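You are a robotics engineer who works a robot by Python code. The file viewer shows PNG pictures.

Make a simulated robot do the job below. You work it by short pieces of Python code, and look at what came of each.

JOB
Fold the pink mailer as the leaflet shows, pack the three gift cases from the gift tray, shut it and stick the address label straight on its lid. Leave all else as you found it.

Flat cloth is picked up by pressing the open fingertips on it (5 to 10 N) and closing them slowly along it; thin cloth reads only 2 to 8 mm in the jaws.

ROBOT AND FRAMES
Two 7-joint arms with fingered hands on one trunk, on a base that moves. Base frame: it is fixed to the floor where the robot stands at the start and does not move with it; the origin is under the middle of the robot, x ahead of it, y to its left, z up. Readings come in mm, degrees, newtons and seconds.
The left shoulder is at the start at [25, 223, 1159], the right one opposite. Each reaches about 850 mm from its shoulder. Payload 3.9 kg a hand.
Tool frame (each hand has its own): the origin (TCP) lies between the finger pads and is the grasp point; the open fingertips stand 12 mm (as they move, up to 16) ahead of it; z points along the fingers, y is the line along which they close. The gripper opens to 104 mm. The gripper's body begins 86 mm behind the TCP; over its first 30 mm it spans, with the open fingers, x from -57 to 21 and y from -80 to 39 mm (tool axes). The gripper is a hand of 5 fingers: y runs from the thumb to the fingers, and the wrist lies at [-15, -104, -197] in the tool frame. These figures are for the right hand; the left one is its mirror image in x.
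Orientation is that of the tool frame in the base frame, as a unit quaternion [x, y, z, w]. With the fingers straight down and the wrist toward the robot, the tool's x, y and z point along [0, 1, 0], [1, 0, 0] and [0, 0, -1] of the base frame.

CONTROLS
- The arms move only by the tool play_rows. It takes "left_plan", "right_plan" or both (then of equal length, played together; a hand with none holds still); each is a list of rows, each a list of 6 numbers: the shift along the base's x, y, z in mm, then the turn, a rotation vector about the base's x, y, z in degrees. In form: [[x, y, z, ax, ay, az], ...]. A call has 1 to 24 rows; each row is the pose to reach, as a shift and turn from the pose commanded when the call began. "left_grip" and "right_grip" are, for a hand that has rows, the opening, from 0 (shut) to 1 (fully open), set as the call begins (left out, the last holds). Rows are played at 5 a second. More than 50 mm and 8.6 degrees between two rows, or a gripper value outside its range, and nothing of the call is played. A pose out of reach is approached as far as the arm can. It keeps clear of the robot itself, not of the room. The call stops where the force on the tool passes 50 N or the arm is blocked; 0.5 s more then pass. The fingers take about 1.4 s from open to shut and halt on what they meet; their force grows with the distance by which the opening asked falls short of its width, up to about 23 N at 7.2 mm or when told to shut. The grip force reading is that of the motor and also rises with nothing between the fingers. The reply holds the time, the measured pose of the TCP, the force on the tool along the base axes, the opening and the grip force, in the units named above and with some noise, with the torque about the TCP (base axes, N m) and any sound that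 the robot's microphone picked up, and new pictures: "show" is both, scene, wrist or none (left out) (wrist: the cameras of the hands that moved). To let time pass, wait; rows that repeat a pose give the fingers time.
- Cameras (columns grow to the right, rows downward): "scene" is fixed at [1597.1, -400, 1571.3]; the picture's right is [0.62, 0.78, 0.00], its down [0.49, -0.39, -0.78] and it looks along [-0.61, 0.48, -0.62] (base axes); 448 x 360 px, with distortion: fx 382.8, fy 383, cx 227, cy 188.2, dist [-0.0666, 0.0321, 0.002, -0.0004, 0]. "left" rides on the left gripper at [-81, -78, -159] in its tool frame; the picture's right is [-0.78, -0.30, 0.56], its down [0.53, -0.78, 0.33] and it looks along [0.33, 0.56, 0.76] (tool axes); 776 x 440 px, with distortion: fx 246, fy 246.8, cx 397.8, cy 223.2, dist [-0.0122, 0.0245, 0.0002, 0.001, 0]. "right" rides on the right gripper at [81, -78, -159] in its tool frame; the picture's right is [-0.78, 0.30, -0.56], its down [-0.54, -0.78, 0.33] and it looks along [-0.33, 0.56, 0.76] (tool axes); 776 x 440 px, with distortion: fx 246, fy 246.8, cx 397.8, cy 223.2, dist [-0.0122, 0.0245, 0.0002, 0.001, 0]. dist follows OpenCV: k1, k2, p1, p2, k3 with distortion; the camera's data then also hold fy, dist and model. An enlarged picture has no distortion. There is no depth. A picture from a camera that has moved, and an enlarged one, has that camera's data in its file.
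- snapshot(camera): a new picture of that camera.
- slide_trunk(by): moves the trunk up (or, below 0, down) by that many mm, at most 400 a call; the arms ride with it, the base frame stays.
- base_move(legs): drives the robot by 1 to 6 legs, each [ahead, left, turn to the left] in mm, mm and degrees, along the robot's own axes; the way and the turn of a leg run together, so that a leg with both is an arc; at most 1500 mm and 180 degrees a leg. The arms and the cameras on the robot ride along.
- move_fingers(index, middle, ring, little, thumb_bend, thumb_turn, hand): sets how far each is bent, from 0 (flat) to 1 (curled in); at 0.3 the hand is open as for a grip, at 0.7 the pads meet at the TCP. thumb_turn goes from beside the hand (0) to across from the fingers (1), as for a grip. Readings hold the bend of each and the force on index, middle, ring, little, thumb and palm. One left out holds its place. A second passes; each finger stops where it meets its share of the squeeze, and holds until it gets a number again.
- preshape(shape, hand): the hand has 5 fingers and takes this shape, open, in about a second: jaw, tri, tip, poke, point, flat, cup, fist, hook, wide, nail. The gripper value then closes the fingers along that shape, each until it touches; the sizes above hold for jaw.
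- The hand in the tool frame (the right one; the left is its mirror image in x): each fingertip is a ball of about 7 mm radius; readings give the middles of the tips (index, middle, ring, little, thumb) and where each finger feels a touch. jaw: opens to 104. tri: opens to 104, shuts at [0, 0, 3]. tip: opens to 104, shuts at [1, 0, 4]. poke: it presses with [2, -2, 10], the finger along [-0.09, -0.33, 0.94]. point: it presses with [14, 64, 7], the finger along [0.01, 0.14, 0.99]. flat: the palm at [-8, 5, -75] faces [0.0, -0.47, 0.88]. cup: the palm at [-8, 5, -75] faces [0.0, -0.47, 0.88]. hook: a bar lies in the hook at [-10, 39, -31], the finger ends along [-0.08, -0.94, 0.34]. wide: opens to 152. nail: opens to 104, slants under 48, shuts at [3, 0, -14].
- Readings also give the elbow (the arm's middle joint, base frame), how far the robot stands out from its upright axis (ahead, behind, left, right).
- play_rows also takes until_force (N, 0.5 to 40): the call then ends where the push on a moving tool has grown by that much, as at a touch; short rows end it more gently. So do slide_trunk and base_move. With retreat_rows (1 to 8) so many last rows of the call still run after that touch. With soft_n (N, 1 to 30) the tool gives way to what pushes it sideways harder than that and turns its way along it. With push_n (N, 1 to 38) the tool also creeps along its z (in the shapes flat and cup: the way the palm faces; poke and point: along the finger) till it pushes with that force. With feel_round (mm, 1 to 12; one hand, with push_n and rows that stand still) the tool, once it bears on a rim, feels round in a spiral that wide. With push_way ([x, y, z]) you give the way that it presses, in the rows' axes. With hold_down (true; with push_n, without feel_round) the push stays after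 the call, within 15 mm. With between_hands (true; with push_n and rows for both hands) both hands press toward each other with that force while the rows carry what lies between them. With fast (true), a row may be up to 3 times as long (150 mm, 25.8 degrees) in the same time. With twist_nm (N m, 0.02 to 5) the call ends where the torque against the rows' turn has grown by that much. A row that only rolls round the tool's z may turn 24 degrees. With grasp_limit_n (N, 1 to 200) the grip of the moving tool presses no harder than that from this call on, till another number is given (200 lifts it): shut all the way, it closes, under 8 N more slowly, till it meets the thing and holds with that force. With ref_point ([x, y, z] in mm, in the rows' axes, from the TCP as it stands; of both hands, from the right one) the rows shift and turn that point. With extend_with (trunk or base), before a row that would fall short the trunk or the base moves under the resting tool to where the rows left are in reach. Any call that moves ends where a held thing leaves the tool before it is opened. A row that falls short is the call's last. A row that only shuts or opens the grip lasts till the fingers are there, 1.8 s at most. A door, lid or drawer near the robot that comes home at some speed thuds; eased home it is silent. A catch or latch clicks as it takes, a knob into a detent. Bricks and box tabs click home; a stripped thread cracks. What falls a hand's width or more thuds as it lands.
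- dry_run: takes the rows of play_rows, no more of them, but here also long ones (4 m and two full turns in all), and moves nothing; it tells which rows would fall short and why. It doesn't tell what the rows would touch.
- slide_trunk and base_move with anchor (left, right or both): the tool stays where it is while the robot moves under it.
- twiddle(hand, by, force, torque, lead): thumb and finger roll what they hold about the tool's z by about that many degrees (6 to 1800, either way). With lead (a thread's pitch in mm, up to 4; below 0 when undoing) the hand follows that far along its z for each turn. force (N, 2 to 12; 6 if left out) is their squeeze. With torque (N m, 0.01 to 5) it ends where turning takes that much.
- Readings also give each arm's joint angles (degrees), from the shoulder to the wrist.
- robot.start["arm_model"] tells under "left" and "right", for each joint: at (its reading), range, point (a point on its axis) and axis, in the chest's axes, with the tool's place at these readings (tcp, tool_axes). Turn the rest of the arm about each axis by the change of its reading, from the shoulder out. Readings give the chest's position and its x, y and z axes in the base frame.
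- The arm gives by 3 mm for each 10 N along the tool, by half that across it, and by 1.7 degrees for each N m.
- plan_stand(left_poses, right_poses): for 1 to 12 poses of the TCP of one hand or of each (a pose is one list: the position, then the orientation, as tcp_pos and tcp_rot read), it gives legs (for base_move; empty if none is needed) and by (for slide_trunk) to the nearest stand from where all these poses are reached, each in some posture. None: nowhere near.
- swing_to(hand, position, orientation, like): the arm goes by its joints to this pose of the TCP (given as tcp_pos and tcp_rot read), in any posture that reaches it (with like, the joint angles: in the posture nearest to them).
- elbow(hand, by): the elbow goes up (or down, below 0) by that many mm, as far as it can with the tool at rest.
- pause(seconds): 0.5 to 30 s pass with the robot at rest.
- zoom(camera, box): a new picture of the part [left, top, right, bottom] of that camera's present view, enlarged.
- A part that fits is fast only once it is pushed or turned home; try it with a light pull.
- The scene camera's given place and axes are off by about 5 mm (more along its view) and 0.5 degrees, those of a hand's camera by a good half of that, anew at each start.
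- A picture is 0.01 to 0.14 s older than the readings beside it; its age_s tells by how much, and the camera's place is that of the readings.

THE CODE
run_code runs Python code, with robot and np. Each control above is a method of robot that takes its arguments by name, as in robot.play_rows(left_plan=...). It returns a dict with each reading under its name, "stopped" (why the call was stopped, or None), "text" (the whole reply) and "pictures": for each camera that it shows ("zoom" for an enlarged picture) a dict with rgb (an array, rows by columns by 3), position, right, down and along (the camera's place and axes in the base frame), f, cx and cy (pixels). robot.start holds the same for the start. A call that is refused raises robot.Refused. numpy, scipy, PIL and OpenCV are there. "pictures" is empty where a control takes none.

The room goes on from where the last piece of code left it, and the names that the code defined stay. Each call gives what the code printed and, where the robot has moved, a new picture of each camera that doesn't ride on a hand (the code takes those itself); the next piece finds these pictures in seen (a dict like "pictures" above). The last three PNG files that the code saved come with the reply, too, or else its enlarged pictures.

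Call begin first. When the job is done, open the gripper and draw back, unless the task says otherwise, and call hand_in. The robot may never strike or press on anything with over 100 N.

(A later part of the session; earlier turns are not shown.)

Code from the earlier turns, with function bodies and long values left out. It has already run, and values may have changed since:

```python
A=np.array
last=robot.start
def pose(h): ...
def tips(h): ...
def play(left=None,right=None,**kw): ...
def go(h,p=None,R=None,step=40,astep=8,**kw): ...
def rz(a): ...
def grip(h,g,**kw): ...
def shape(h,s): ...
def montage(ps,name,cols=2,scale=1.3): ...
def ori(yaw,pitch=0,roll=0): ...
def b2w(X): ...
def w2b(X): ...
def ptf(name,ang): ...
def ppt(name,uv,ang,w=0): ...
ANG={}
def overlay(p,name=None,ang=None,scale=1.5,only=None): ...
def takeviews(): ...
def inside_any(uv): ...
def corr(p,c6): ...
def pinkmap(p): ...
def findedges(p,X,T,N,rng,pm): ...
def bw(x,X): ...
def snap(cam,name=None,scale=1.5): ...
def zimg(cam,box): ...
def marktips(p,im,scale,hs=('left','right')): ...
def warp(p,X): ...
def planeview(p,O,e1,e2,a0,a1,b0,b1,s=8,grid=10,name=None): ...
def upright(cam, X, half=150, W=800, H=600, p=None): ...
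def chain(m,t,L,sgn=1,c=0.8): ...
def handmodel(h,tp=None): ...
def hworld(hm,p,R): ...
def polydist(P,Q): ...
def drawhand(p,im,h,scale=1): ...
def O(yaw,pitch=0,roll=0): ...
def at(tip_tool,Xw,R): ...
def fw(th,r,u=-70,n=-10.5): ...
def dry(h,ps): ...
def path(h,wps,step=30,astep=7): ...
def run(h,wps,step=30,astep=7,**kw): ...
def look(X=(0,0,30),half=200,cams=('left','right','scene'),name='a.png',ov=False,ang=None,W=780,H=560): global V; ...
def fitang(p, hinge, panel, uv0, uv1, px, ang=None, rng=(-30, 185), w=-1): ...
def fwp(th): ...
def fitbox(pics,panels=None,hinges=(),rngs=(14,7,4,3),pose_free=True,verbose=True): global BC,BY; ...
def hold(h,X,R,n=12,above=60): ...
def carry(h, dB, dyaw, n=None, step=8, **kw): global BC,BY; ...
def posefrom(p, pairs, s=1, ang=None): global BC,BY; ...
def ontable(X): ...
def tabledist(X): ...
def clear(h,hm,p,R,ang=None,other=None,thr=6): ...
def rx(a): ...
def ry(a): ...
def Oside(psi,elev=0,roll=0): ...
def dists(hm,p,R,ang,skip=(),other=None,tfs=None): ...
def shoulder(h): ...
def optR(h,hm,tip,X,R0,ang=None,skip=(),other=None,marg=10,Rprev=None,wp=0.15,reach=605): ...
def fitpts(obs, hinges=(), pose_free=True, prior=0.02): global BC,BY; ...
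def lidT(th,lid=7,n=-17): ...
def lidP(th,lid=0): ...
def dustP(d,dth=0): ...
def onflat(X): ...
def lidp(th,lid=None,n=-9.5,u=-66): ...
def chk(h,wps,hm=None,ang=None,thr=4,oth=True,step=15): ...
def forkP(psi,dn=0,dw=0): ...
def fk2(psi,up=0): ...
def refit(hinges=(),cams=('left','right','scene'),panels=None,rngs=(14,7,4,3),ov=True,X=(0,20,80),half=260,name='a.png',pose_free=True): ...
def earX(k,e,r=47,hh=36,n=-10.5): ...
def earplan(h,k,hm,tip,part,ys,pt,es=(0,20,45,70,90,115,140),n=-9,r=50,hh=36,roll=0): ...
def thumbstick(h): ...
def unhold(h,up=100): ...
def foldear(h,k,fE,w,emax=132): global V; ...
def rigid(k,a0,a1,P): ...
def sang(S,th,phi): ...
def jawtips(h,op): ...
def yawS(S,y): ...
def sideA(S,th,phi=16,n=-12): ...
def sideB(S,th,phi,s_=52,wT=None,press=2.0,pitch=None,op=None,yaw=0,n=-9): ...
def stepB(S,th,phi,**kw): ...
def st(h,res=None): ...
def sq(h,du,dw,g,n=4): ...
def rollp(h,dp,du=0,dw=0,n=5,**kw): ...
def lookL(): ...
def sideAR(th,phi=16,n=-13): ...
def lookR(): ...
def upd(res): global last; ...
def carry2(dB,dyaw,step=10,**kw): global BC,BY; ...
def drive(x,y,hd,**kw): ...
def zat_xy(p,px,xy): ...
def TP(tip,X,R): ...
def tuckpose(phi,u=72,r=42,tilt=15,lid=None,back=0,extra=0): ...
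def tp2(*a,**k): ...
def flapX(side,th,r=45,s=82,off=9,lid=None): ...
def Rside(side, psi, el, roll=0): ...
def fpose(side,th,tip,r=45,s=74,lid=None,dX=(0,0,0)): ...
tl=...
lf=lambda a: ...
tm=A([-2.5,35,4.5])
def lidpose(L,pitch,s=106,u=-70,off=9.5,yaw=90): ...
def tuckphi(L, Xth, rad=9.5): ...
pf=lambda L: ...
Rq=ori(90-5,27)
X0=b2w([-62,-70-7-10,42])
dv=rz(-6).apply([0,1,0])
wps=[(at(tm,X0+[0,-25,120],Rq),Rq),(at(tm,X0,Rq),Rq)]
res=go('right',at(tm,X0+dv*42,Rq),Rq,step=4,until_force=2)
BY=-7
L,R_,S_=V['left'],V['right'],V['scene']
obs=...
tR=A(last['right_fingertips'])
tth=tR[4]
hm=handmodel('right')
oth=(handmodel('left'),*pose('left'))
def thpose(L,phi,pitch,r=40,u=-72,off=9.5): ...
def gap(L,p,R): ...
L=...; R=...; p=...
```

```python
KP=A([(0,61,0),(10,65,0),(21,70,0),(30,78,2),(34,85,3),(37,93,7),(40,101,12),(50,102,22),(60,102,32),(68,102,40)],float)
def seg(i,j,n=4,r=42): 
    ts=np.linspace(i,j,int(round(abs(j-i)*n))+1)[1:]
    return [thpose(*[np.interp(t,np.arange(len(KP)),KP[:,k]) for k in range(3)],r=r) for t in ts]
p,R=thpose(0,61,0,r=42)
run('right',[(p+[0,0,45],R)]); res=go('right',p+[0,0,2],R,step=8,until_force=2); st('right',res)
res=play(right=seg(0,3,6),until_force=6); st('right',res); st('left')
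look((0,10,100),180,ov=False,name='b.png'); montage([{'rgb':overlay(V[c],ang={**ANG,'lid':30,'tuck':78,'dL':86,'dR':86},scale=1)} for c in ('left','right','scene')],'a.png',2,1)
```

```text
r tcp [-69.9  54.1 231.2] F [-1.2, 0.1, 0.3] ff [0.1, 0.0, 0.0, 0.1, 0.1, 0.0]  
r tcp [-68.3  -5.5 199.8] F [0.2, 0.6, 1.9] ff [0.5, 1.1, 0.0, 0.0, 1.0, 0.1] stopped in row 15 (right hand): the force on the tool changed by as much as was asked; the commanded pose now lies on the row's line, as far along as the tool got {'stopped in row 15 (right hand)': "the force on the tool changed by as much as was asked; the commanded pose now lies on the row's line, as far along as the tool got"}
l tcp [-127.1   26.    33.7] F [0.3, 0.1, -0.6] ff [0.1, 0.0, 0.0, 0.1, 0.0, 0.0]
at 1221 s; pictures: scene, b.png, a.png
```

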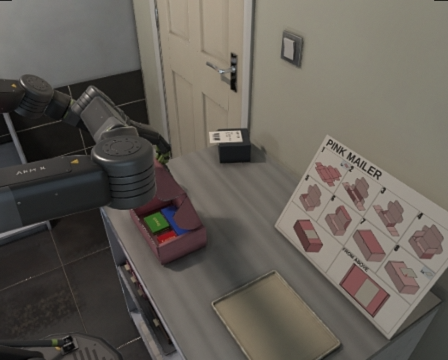

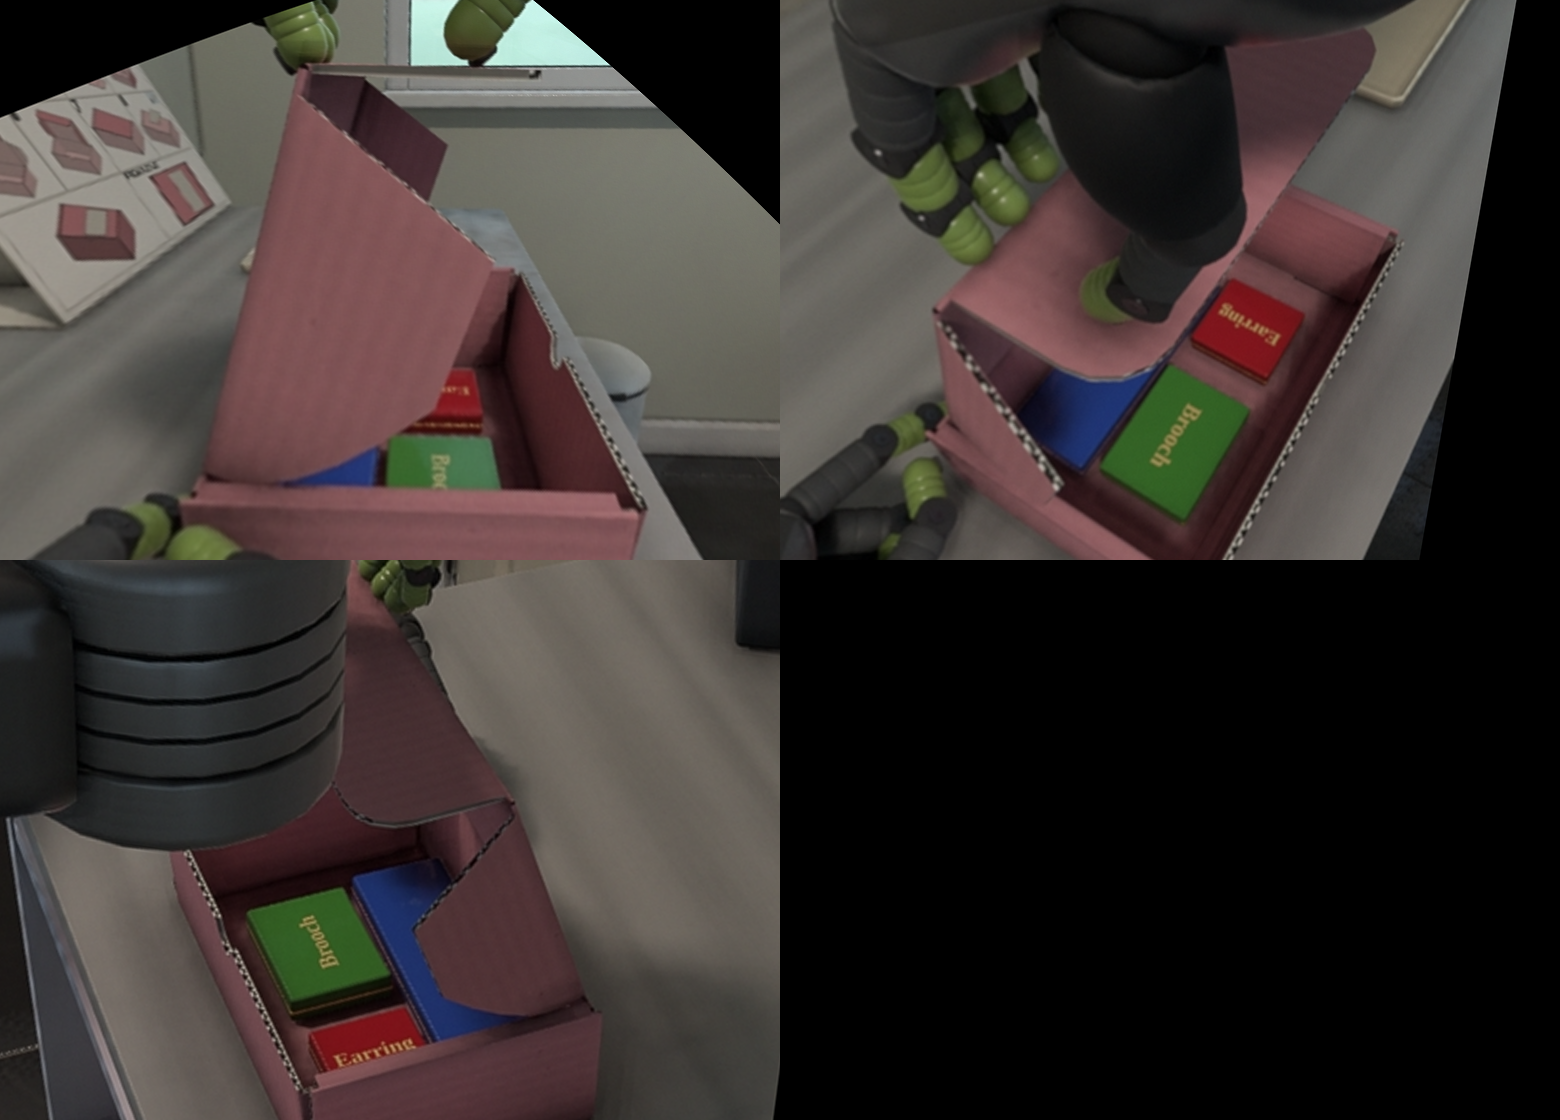

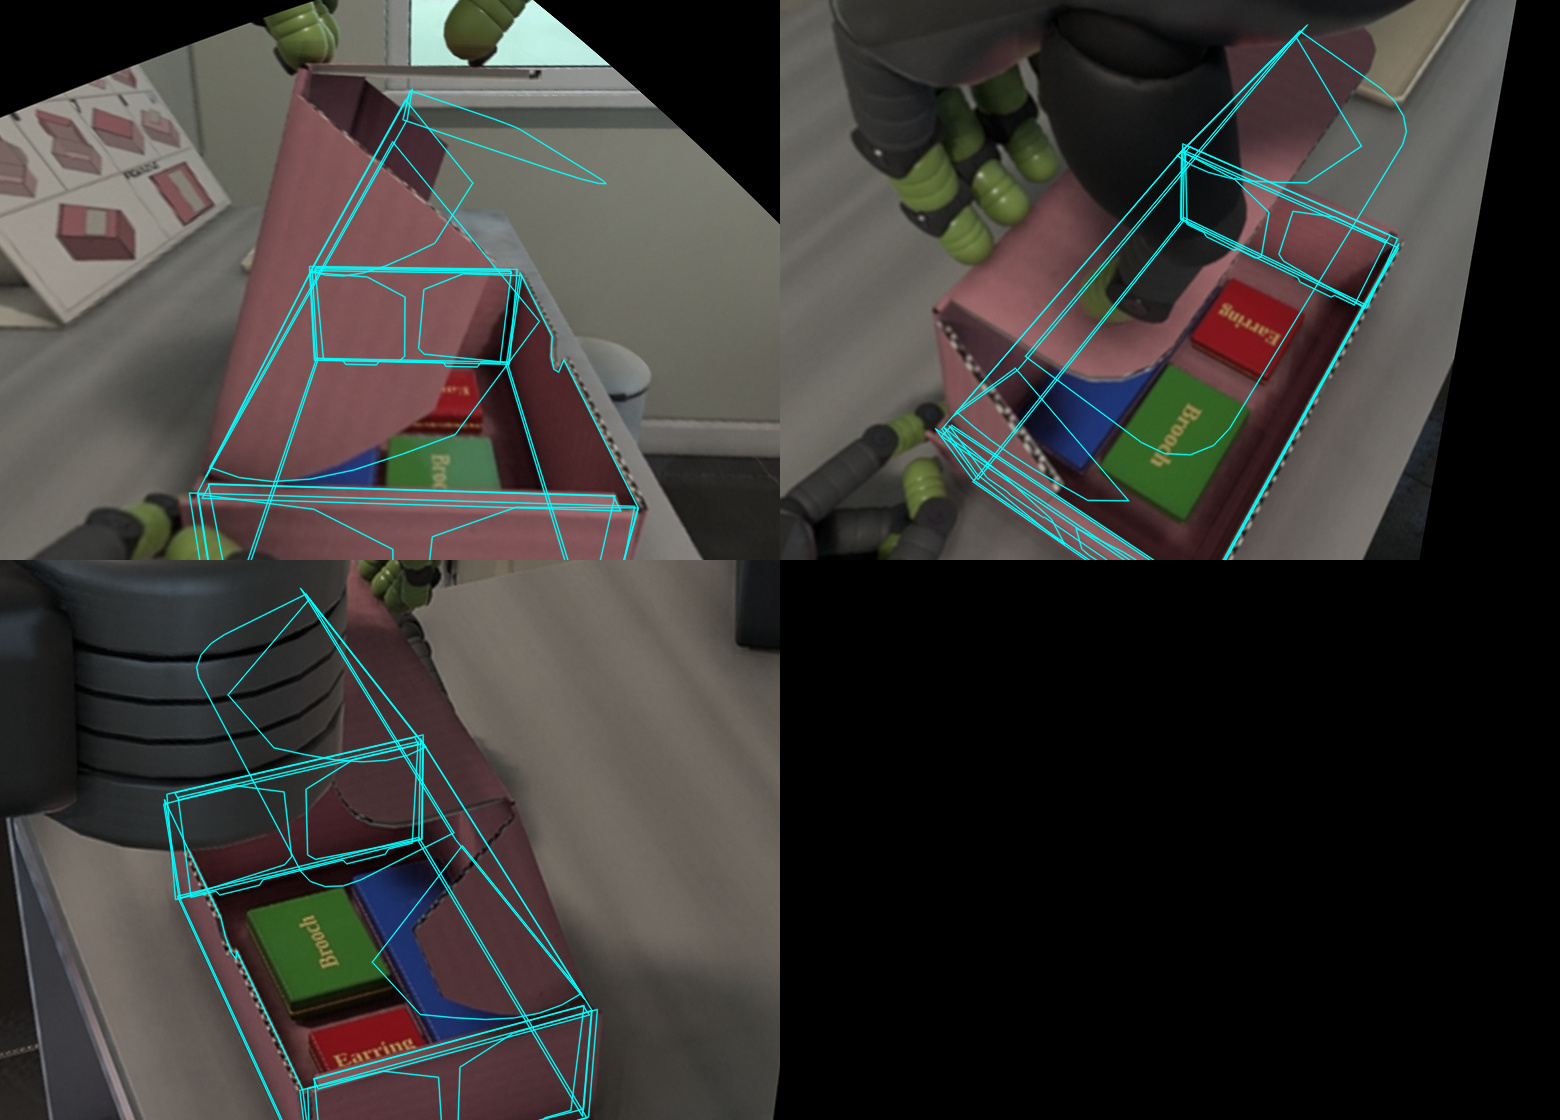

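```python
a=upright('left',b2w([-100,45,72]),45,780,560); b=upright('scene',b2w([100,45,75]),55,780,560); c=upright('right',b2w([-100,40,75]),55,780,560)
montage([a,b,c],'a.png',2,1)
L,R_,S_=V['left'],V['right'],V['scene']
obs=[(L,(305,66),'lid',(-97.3,265.3)),(R_,(156,311),'lid',(-97.3,265.3)),(S_,(514,243),'lid',(97.3,265.3)),(L,(490,263),'dL',(-156.8,237)),(L,(434,410),'dL',(-156.8,193)),(R_,(282,488),'dL',(-156.8,237)),(S_,(414,370),'dR',(156.8,237)),(L,(446,142),'dR',(156.8,237))]
sv=dict(ANG); fitpts(obs,hinges=('lid','dL','dR'),pose_free=False,prior=0.02); ANG.update(sv)
```

```text
res [1.2 1.6 0.3 0.4 1.2 1.4 0.8 1.9] [881.5 -54.6 793.6] -5.8 {'lid': 17.7, 'dL': 74.3, 'dR': 77.0}
at 1221 s; pictures: a.png
```

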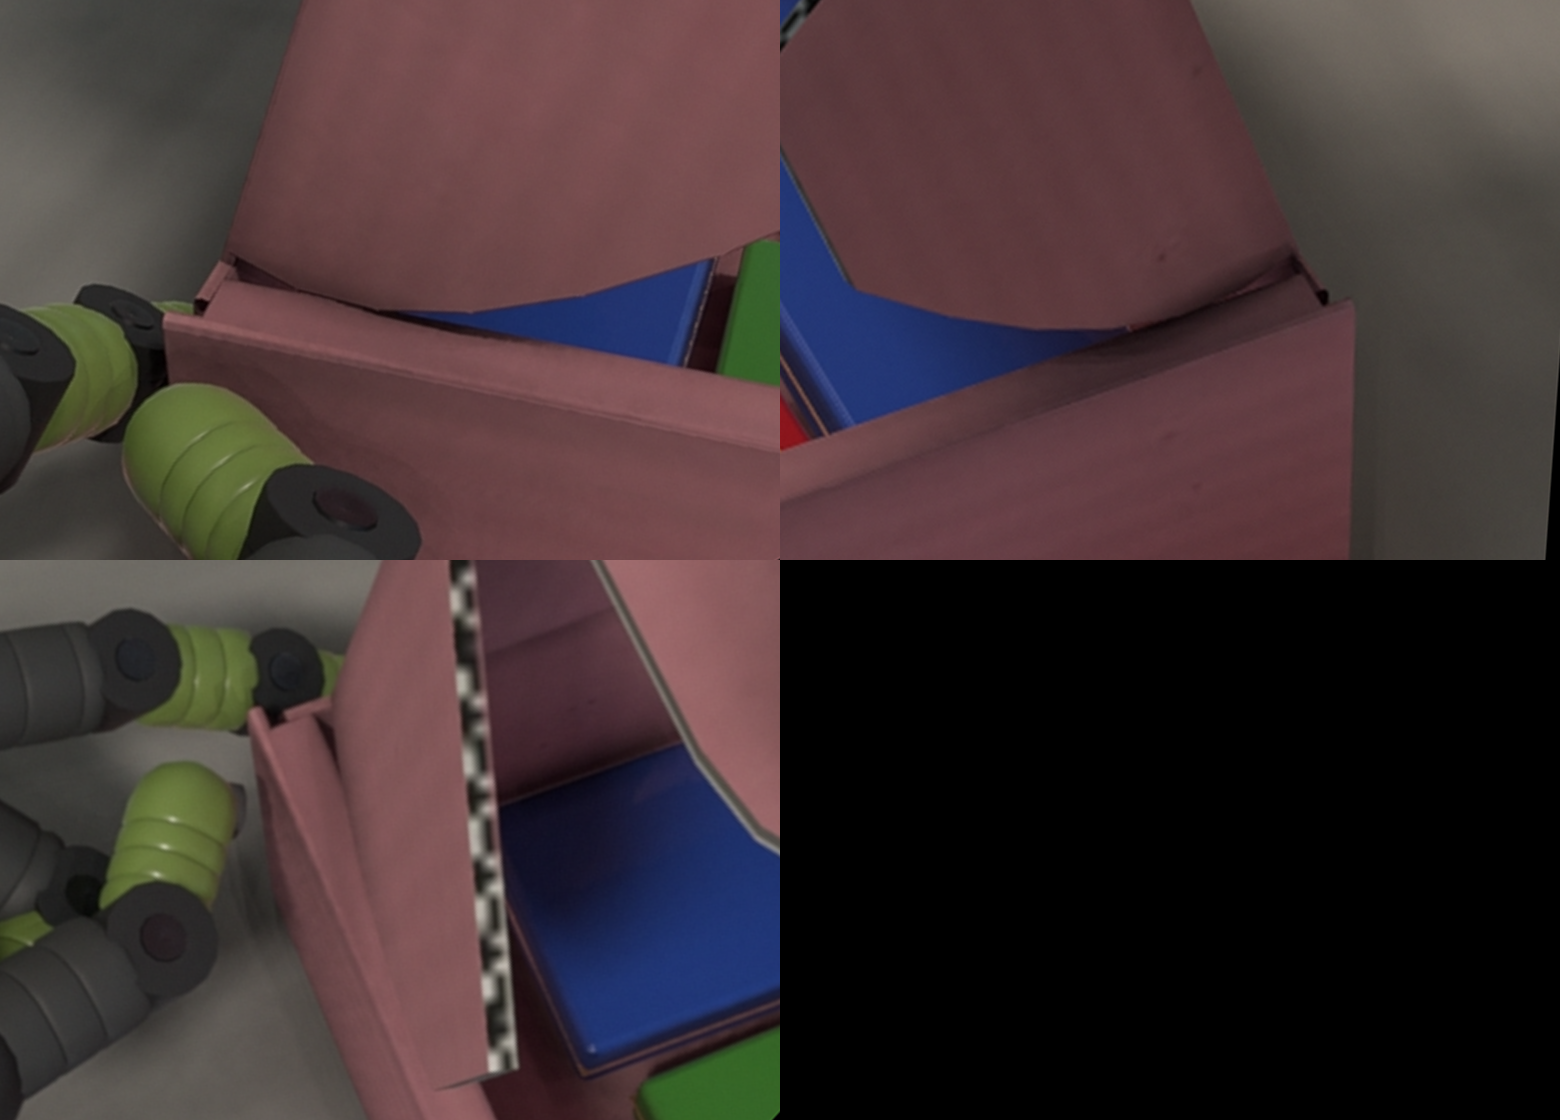

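```python
play(right=seg(2,0,3)); p,R=pose('right'); run('right',[(p+[0,0,50],R),(b2w([60,-80,290]),O(110,10))])
grip('right',0.3)
Rh=rz(BY)*rx(25)*ori(180); ph=b2w([104.3,-35,46])
wps=[(b2w([150,-100,200]),rz(BY)*rx(15)*ori(160)),(b2w([104.3,-75,125]),Rh),(b2w([104.3,-48,85]),Rh),(ph,Rh)]
upd(robot.pause(seconds=1)); chk('right',wps,thr=5)
run('right',wps[:2]); upd(robot.pause(seconds=0.5)); print(last['right_fingertips'],last['right_joint angles'])
look((0,0,100),200,ov=True)
```

```text
every row is in reach
[[6.4, 23.5, 4.0], [-11.7, 23.0, 4.2], [-27.3, 22.6, 0.0], [-43.3, 24.9, -12.1], [-0.4, -22.9, 3.2]] [85.1, 51.6, -108.9, 120.0, 60.8, -29.6, -18.4]
at 1230 s; pictures: scene, a.png
```

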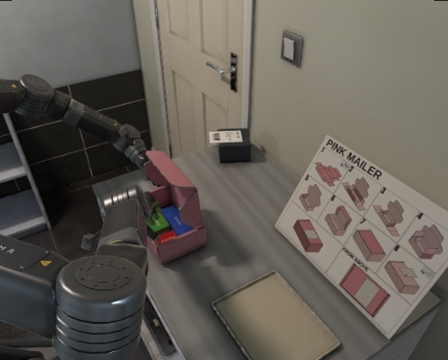

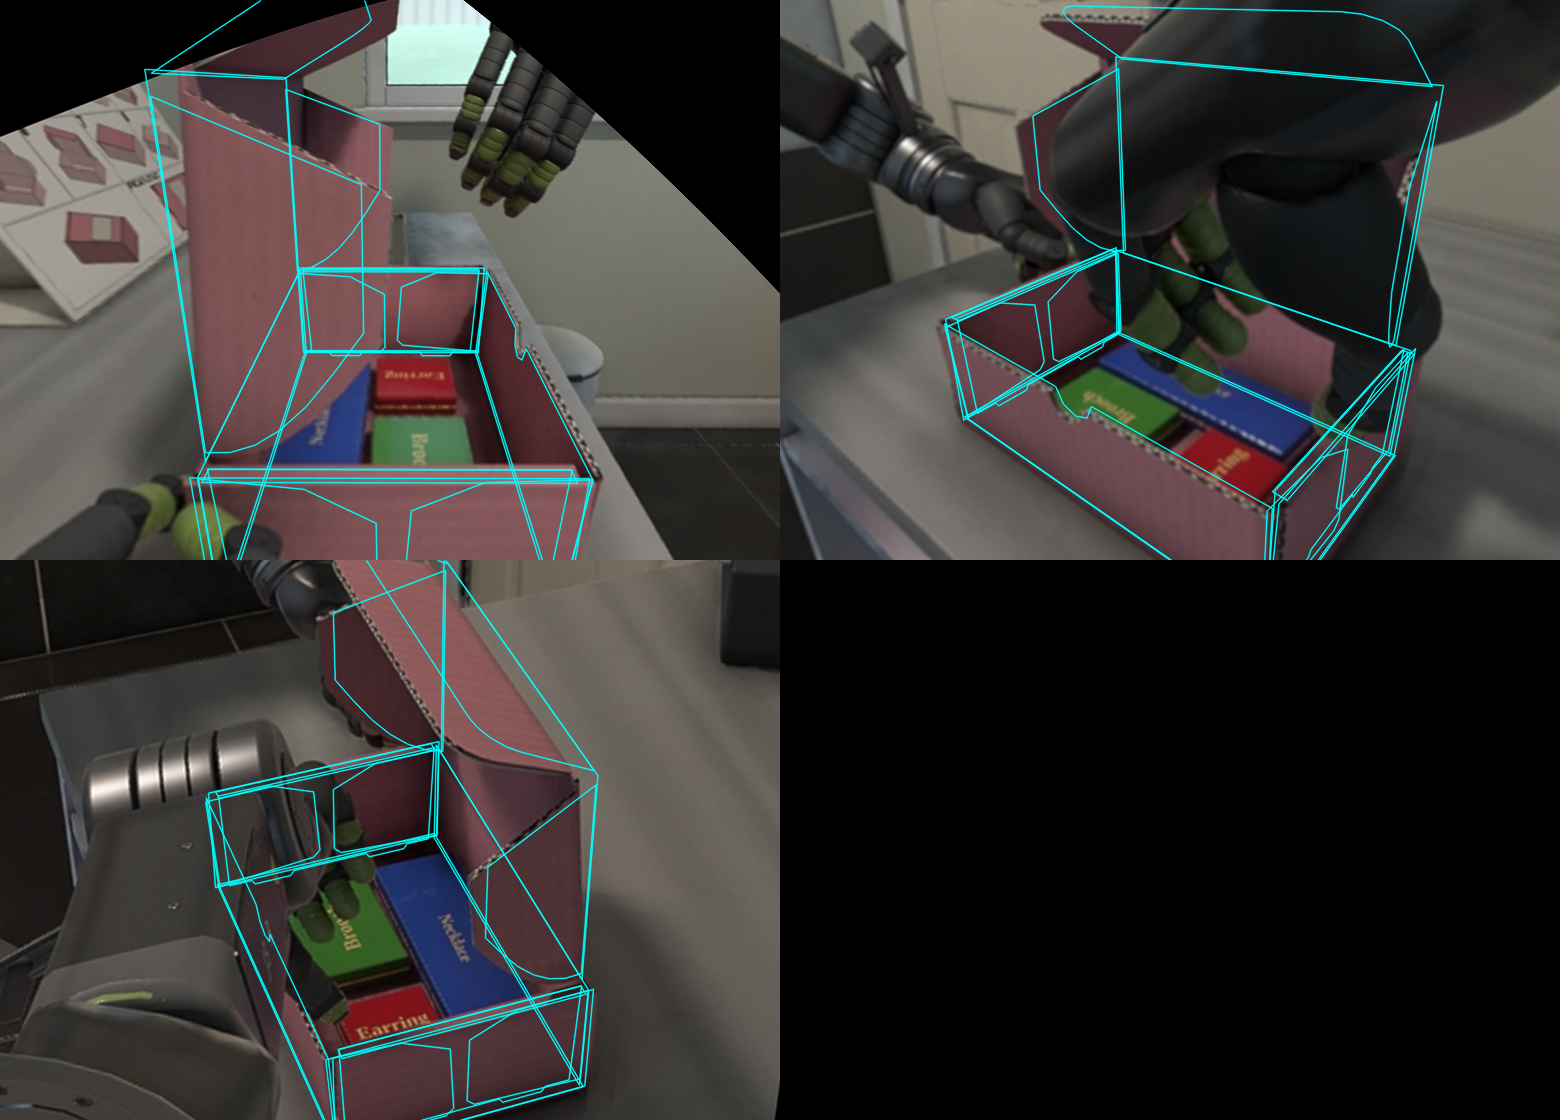

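```python
ANG.update(lid=5.5)
res=run('right',wps[2:],step=10,until_force=3); st('right',res)
if not res['stopped']:
    p,R=pose('left'); run('left',[(p+rz(BY).apply([-8,8,0]),R),(p+rz(BY).apply([-50,15,25]),R)],step=10)
    res=upd(robot.play_rows(right_plan=[[0]*6]*3,right_grip=0,grasp_limit_n=200)); st('right',res)
    res=upd(robot.play_rows(right_plan=[[0]*6]*6,push_n=12,push_way=[0,0,-1],hold_down=True)); st('right',res)
    wl=[fpose(-1,30,tl,r=47,dX=(-45,-10,0)),fpose(-1,60,tl,r=47,dX=(-25,-5,0))]; chk('left',wl+[fpose(-1,a,tl,r=47) for a in (66,)]); dry('left',wl+[fpose(-1,a,tl,r=47) for a in (66,90,110,135)])
    run('left',wl); upd(robot.pause(seconds=0.5)); print(last['left_joint angles'])
    look((-20,20,130),190,ov=True)
```

```text
r tcp [103.6 -35.6  46. ] F [-0.1, -0.1, -0.7] ff [0.0, 0.0, 0.0, 0.0, 0.1, 0.1]  
r tcp [104.9 -34.9  44.9] F [0.7, -0.3, 1.2] ff [14.0, 5.8, 2.0, 0.0, 20.4, 0.1]  
r tcp [102.4 -35.   44.3] F [1.9, -1.9, 11.8] ff [14.4, 5.6, 2.2, 0.0, 25.1, 0.0]  
every row is in reach
every row is in reach
[4.6, 52.5, -33.6, 112.4, 35.0, -9.3, 87.7]
at 1244 s; pictures: scene, a.png
```

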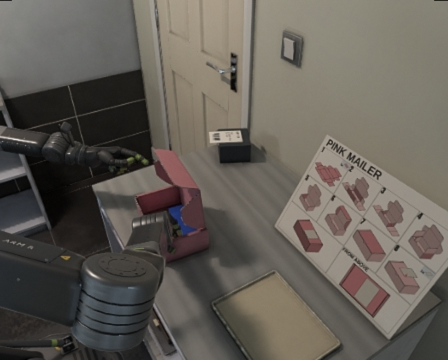

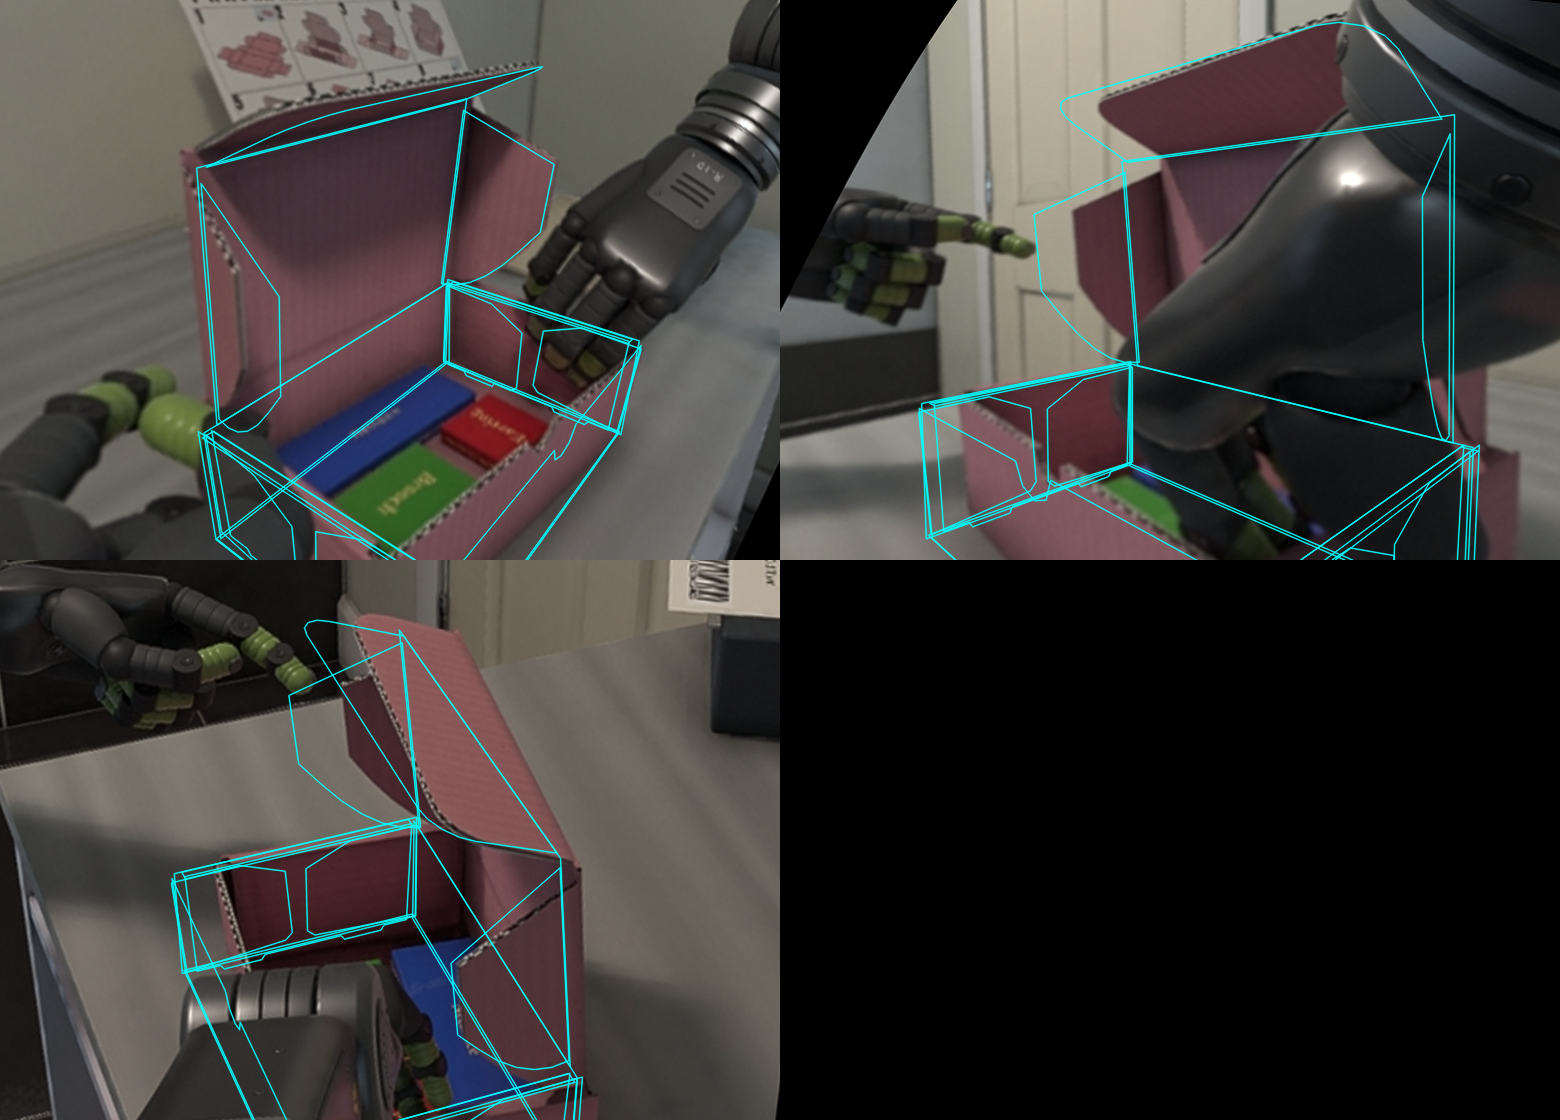

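```python
L,R_,S_=V['left'],V['right'],V['scene']
obs=[(L,(186,152),'lid',(-97.3,265.3)),(S_,(459,74),'lid',(-97.3,265.3)),(R_,(383,163),'lid',(-97.3,265.3)),(S_,(577,307),'lid',(97.3,265.3)),
(L,(236,266),'dL',(-156.8,237)),(L,(242,370),'dL',(-156.8,193)),(R_,(293,211),'dL',(-156.8,237)),(S_,(342,124),'dL',(-156.8,237)),(S_,(350,195),'dL',(-156.8,193)),
(S_,(456,407),'dR',(156.8,237)),(L,(555,162),'dR',(156.8,237)),
(S_,(218,307),'front',(-105,-134.7)),(R_,(181,398),'front',(-105,-134.7)),(L,(636,352),'front',(105,-134.7)),(L,(452,283),'back',(104,135.5))]
fitpts(obs,hinges=('lid','dL','dR'),prior=0.02)
res=run('left',[fpose(-1,55,tl,r=45,dX=(-10,0,0)),fpose(-1,68,tl,r=45)],step=10,until_force=3); st('left',res)
res=play(left=[fpose(-1,a,tl,r=45) for a in np.linspace(73,134,14)],until_force=5); st('left',res); st('right')
look((-20,20,130),190,ov=True,ang={**ANG,'dL':134},name='b.png',cams=('left','scene'))
res=play(left=[fpose(-1,a,tl,r=45) for a in np.linspace(126,76,8)]+[fpose(-1,76,tl,r=45,dX=(-30,-5,0))]); upd(robot.pause(seconds=0.7))
ANG.update(dL=88)
look((-20,20,130),190,ov=True)
```

```text
res [2.2 3.  0.4 1.  1.6 1.7 2.1 1.  1.1 0.9 1.2 2.4 1.6 2.3 5.1] [886.4 -42.8 793.6] -12.4 {'lid': 4.5, 'dL': 75.5, 'dR': 76.4}
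l tcp [-104.1  -37.3  126.3] F [1.1, -0.1, -0.4] ff [0.0, 0.0, 0.1, 0.1, 0.1, 0.0]  
l tcp [-34.5 -27.7 129.3] F [-2.3, -0.5, 0.4] ff [2.1, 0.1, 0.0, 0.0, 0.0, 0.0]  
r tcp [104.4 -34.5  42.9] F [3.3, -1.0, 12.1] ff [14.5, 3.8, 2.4, 0.0, 23.9, 0.1]
at 1253 s; pictures: scene, b.png, a.png
```

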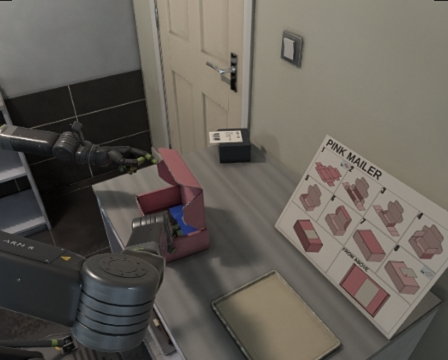

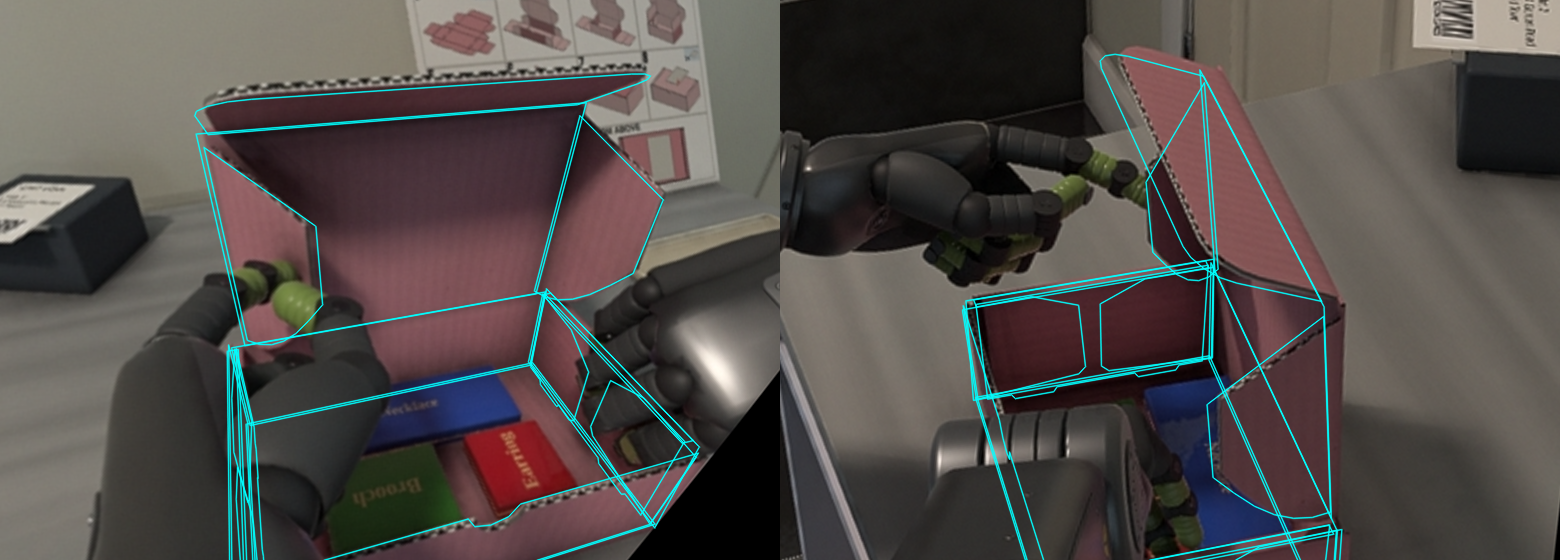

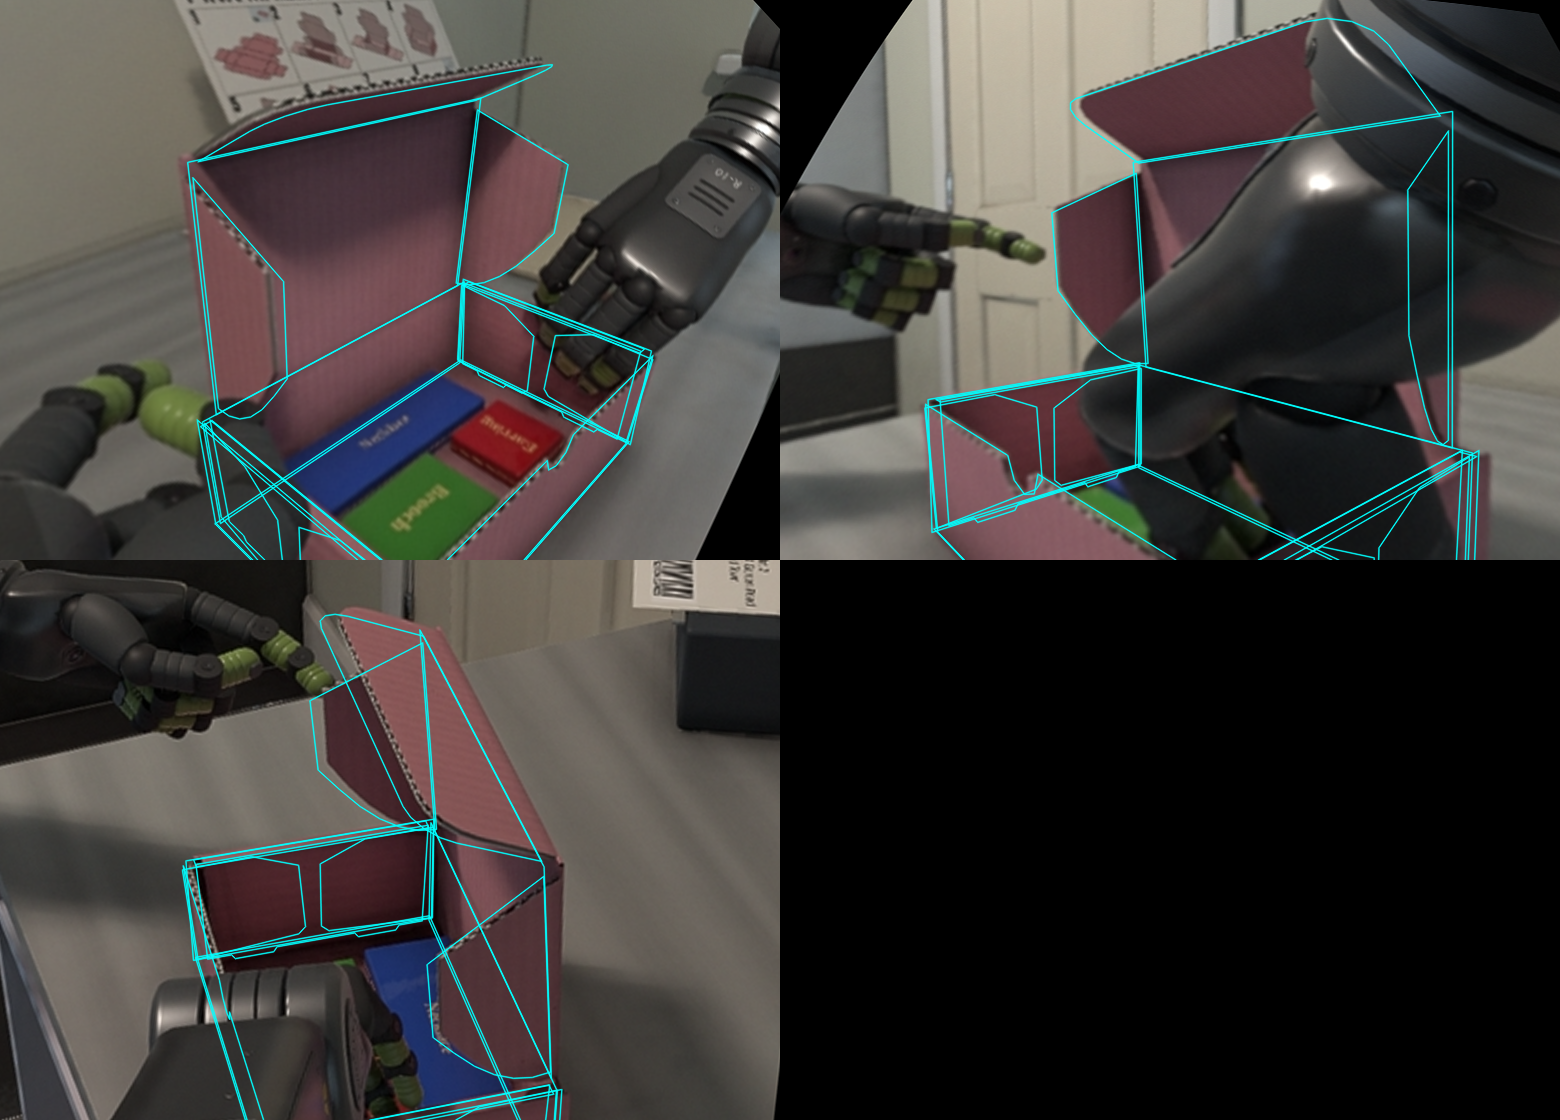

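```python
L,R_,S_=V['left'],V['right'],V['scene']
obs=[(L,(182,159),'lid',(-97.3,265.3)),(S_,(441,67),'lid',(-97.3,265.3)),(R_,(366,162),'lid',(-97.3,265.3)),(S_,(560,301),'lid',(97.3,265.3)),
(L,(266,271),'dL',(-156.8,237)),(L,(274,374),'dL',(-156.8,193)),(R_,(276,209),'dL',(-156.8,237)),(S_,(323,131),'dL',(-156.8,237)),(S_,(328,202),'dL',(-156.8,193)),
(S_,(439,398),'dR',(156.8,237)),(L,(565,160),'dR',(156.8,237)),
(S_,(189,307),'front',(-105,-134.7)),(R_,(149,402),'front',(-105,-134.7)),(L,(650,356),'front',(105,-134.7)),(L,(464,283),'back',(104,135.5)),(S_,(438,262),'back',(-104,135.5))]
fitpts(obs,hinges=('lid','dL','dR'),prior=0.02)
```

```text
res [1.3 2.5 0.9 2.2 0.6 1.6 2.3 0.5 1.  0.9 2.1 1.5 1.1 0.9 1.4 1.2] [887.5 -41.2 793.6] -13.1 {'lid': 2.2, 'dL': 84.8, 'dR': 75.8}
at 1253 s; pictures: none, as the robot has not moved
```

```python
res=run('left',[fpose(-1,78,tl,r=45)],step=10,until_force=3)
res=play(left=[fpose(-1,a,tl,r=45,lid=np.interp(a,[90,137],[2,-1])) for a in np.linspace(84,137,14)],until_force=4); st('left',res); st('right')
look((-20,20,130),190,ov=True,ang={**ANG,'dL':137,'lid':-1},name='b.png',cams=('left','scene'))
res=play(left=[fpose(-1,a,tl,r=45) for a in np.linspace(126,76,8)]+[fpose(-1,76,tl,r=45,dX=(-30,-5,0))]); upd(robot.pause(seconds=0.7))
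ANG.update(dL=88)
look((-20,20,130),190,ov=True)
```

```text
l tcp [-31.8 -19.2 131. ] F [-3.0, 0.3, 0.4] ff [2.4, 0.0, 0.1, 0.0, 0.0, 0.1]  
r tcp [104.2 -35.   42.7] F [3.1, -0.9, 10.9] ff [14.8, 3.4, 2.1, 0.0, 22.9, 0.0]
at 1262 s; pictures: scene, b.png, a.png
```

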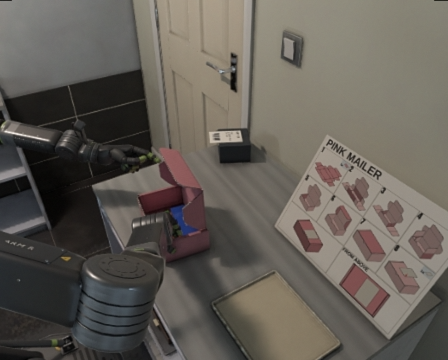

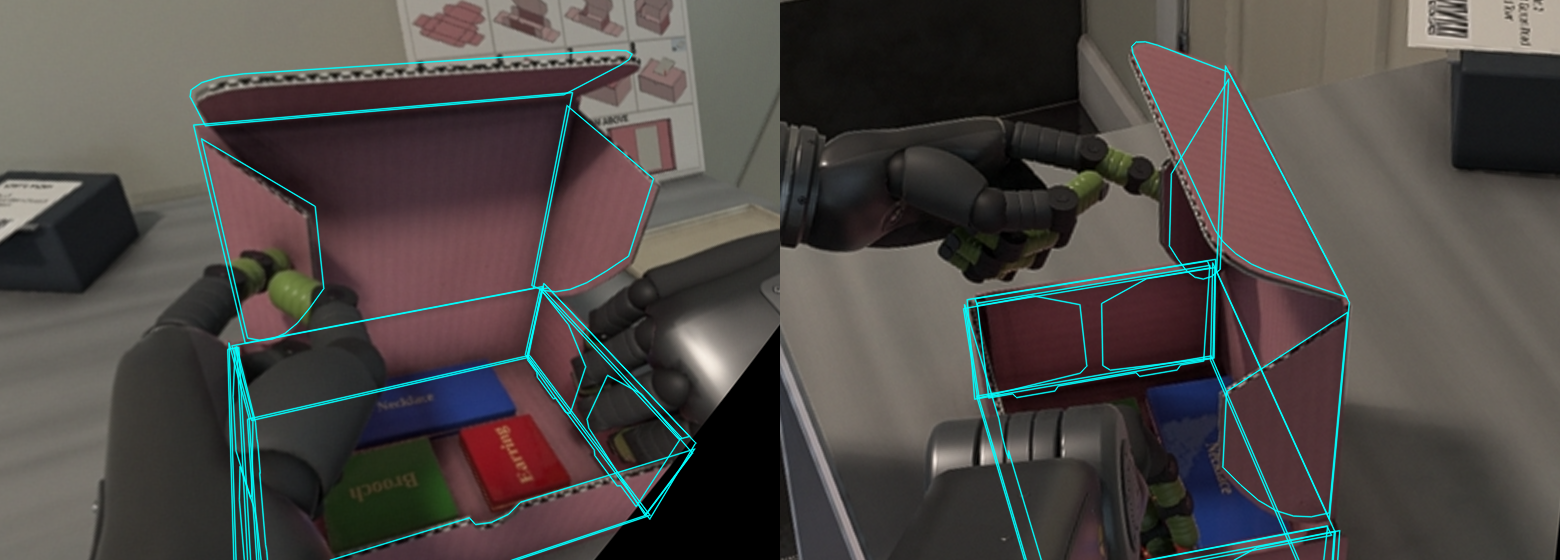

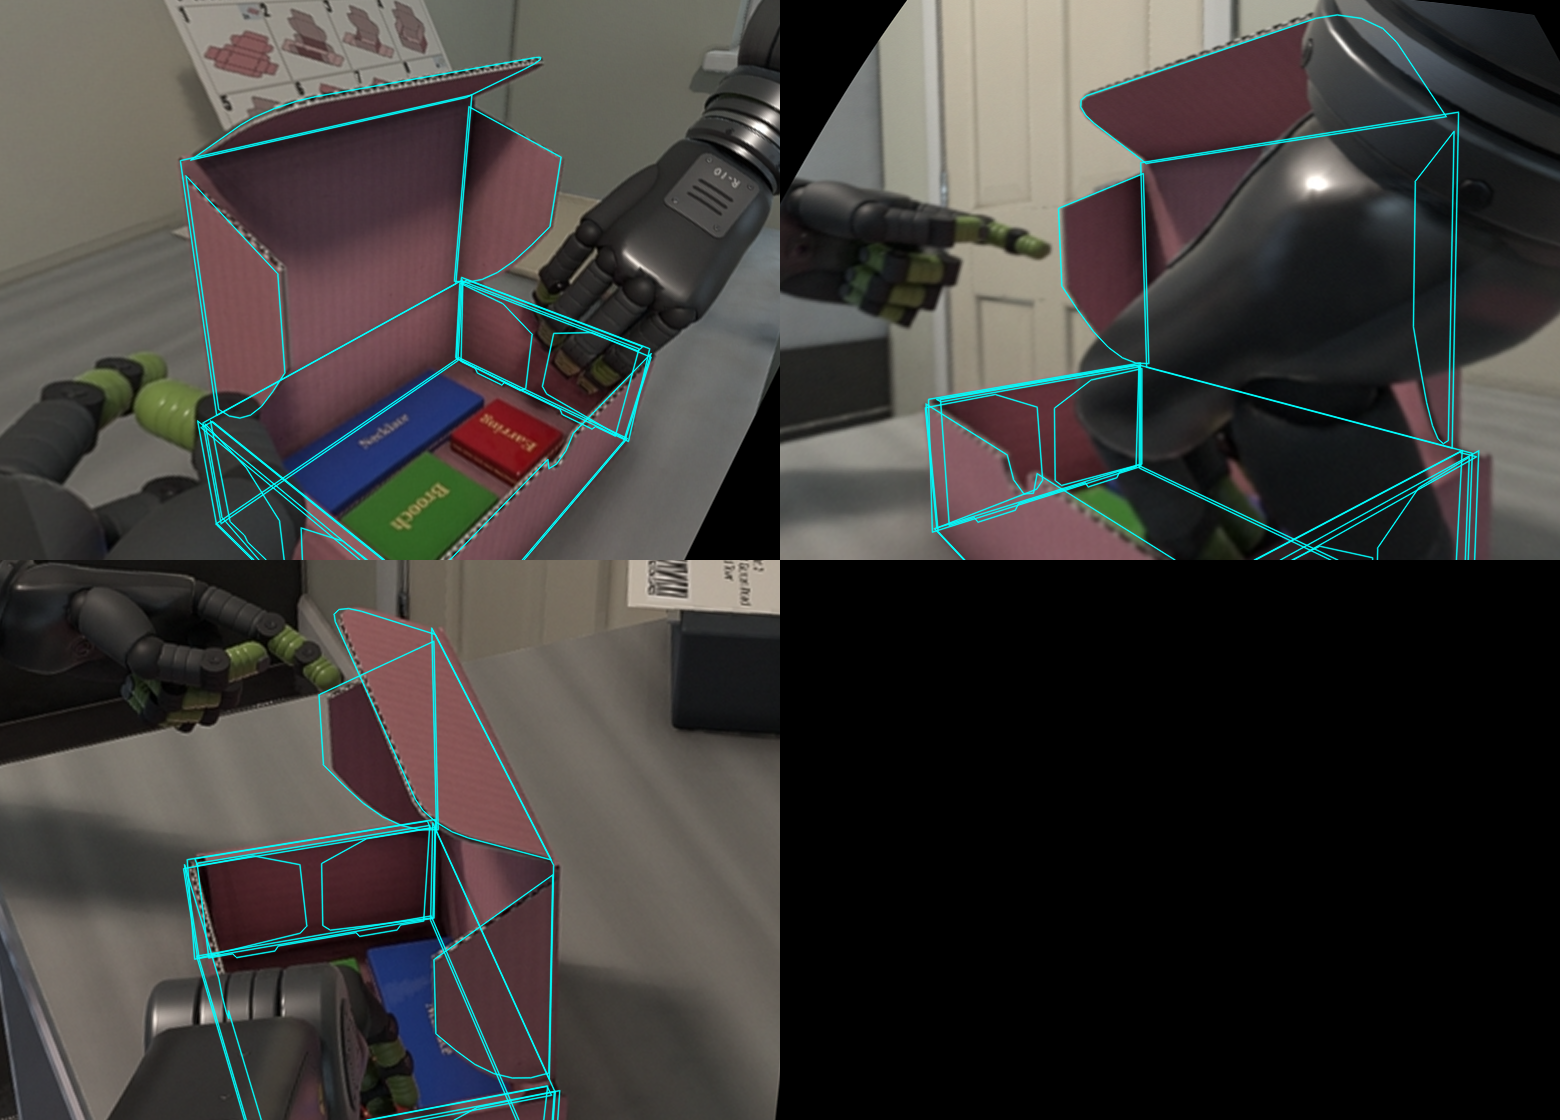

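```python
ANG.update(dL=89,tuck=63)
RhL=rz(BY)*rx(25)*ori(0); phL=b2w([-104.3,-35,46])
w0=[(b2w([-200,-90,160]),rz(BY)*rx(25)*ori(0,25))]; chk('left',w0); run('left',w0)
shape('left','jaw'); grip('left',0.3); upd(robot.pause(seconds=1.5)); print(last['left_joint angles'])
wps=[(b2w([-104.3,-75,125]),RhL),(b2w([-104.3,-48,85]),RhL),(phL,RhL)]
chk('left',wps,thr=5)
```

```text
every row is in reach
[63.7, 67.8, -82.3, 96.6, -32.0, 50.9, 62.0]
every row is in reach
at 1271 s; pictures: scene
```

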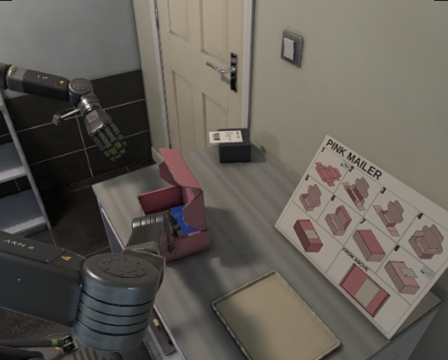

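```python
run('left',wps[:1]); res=run('left',wps[1:],step=10,until_force=3); st('left',res)
if not res['stopped']:
    res=upd(robot.play_rows(left_plan=[[0]*6]*3,left_grip=0,grasp_limit_n=200)); st('left',res)
    res=upd(robot.play_rows(left_plan=[[0]*6]*6,push_n=12,push_way=[0,0,-1],hold_down=True)); st('left',res)
    go('right',pose('right')[0]+[0,0,3],pose('right')[1]); res=upd(robot.play_rows(right_plan=[[0]*6]*4,right_grip=0.35)); upd(robot.pause(seconds=0.5)); st('right',res)
    R=pose('right')[1]; wr=[(b2w([104.3,-50,85]),R),(b2w([104.3,-85,135]),R),(b2w([190,-80,160]),rz(BY)*rx(25)*ori(180,30))]; chk('right',wr,thr=2); run('right',wr,step=15)
    shape('right','point'); upd(robot.pause(seconds=2)); ti=A(last['right_fingertips'][0])
    wr=[fpose(1,60,ti,r=47,dX=(35,-5,0))]; chk('right',wr); dry('right',wr+[fpose(1,a,ti) for a in (70,100,137)]); print(last['right_joint angles'])
```

```text
l tcp [-103.9  -34.4   44.8] F [0.1, -0.3, 0.3] ff [0.0, 0.0, 0.0, 0.0, 0.0, 0.0]  
l tcp [-103.5  -35.8   44.2] F [1.2, -2.0, 0.8] ff [13.0, 5.8, 2.6, 0.4, 20.3, 0.0]  
l tcp [-103.6  -35.5   43.3] F [-1.9, -5.1, 12.2] ff [13.8, 6.1, 2.4, 1.4, 23.3, 0.1]  
r tcp [104.2 -34.2  43.2] F [0.2, 2.0, 0.3] ff [1.8, 0.0, 0.1, 0.1, 0.0, 0.1]  
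every row is in reach
every row is in reach
every row is in reach
[54.7, 72.8, -80.1, 110.8, 151.5, -31.5, -119.1]
at 1292 s; pictures: scene
```

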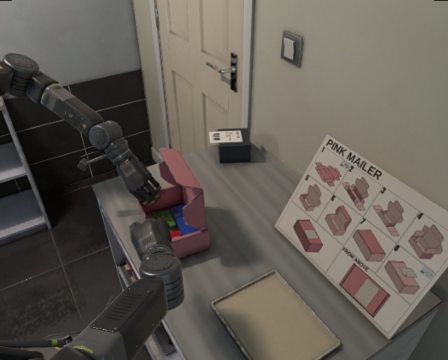

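```python
run('right',wr); upd(robot.pause(seconds=0.5)); print(last['right_joint angles']); st('left')
look((30,20,130),190,ov=True)
```

```text
[14.4, 57.8, -49.0, 115.0, 154.2, 16.5, -25.2]
l tcp [-102.4  -33.5   43.3] F [1.3, -1.9, 12.4] ff [12.6, 5.6, 5.0, 1.6, 22.7, 0.0]
at 1297 s; pictures: scene, a.png
```

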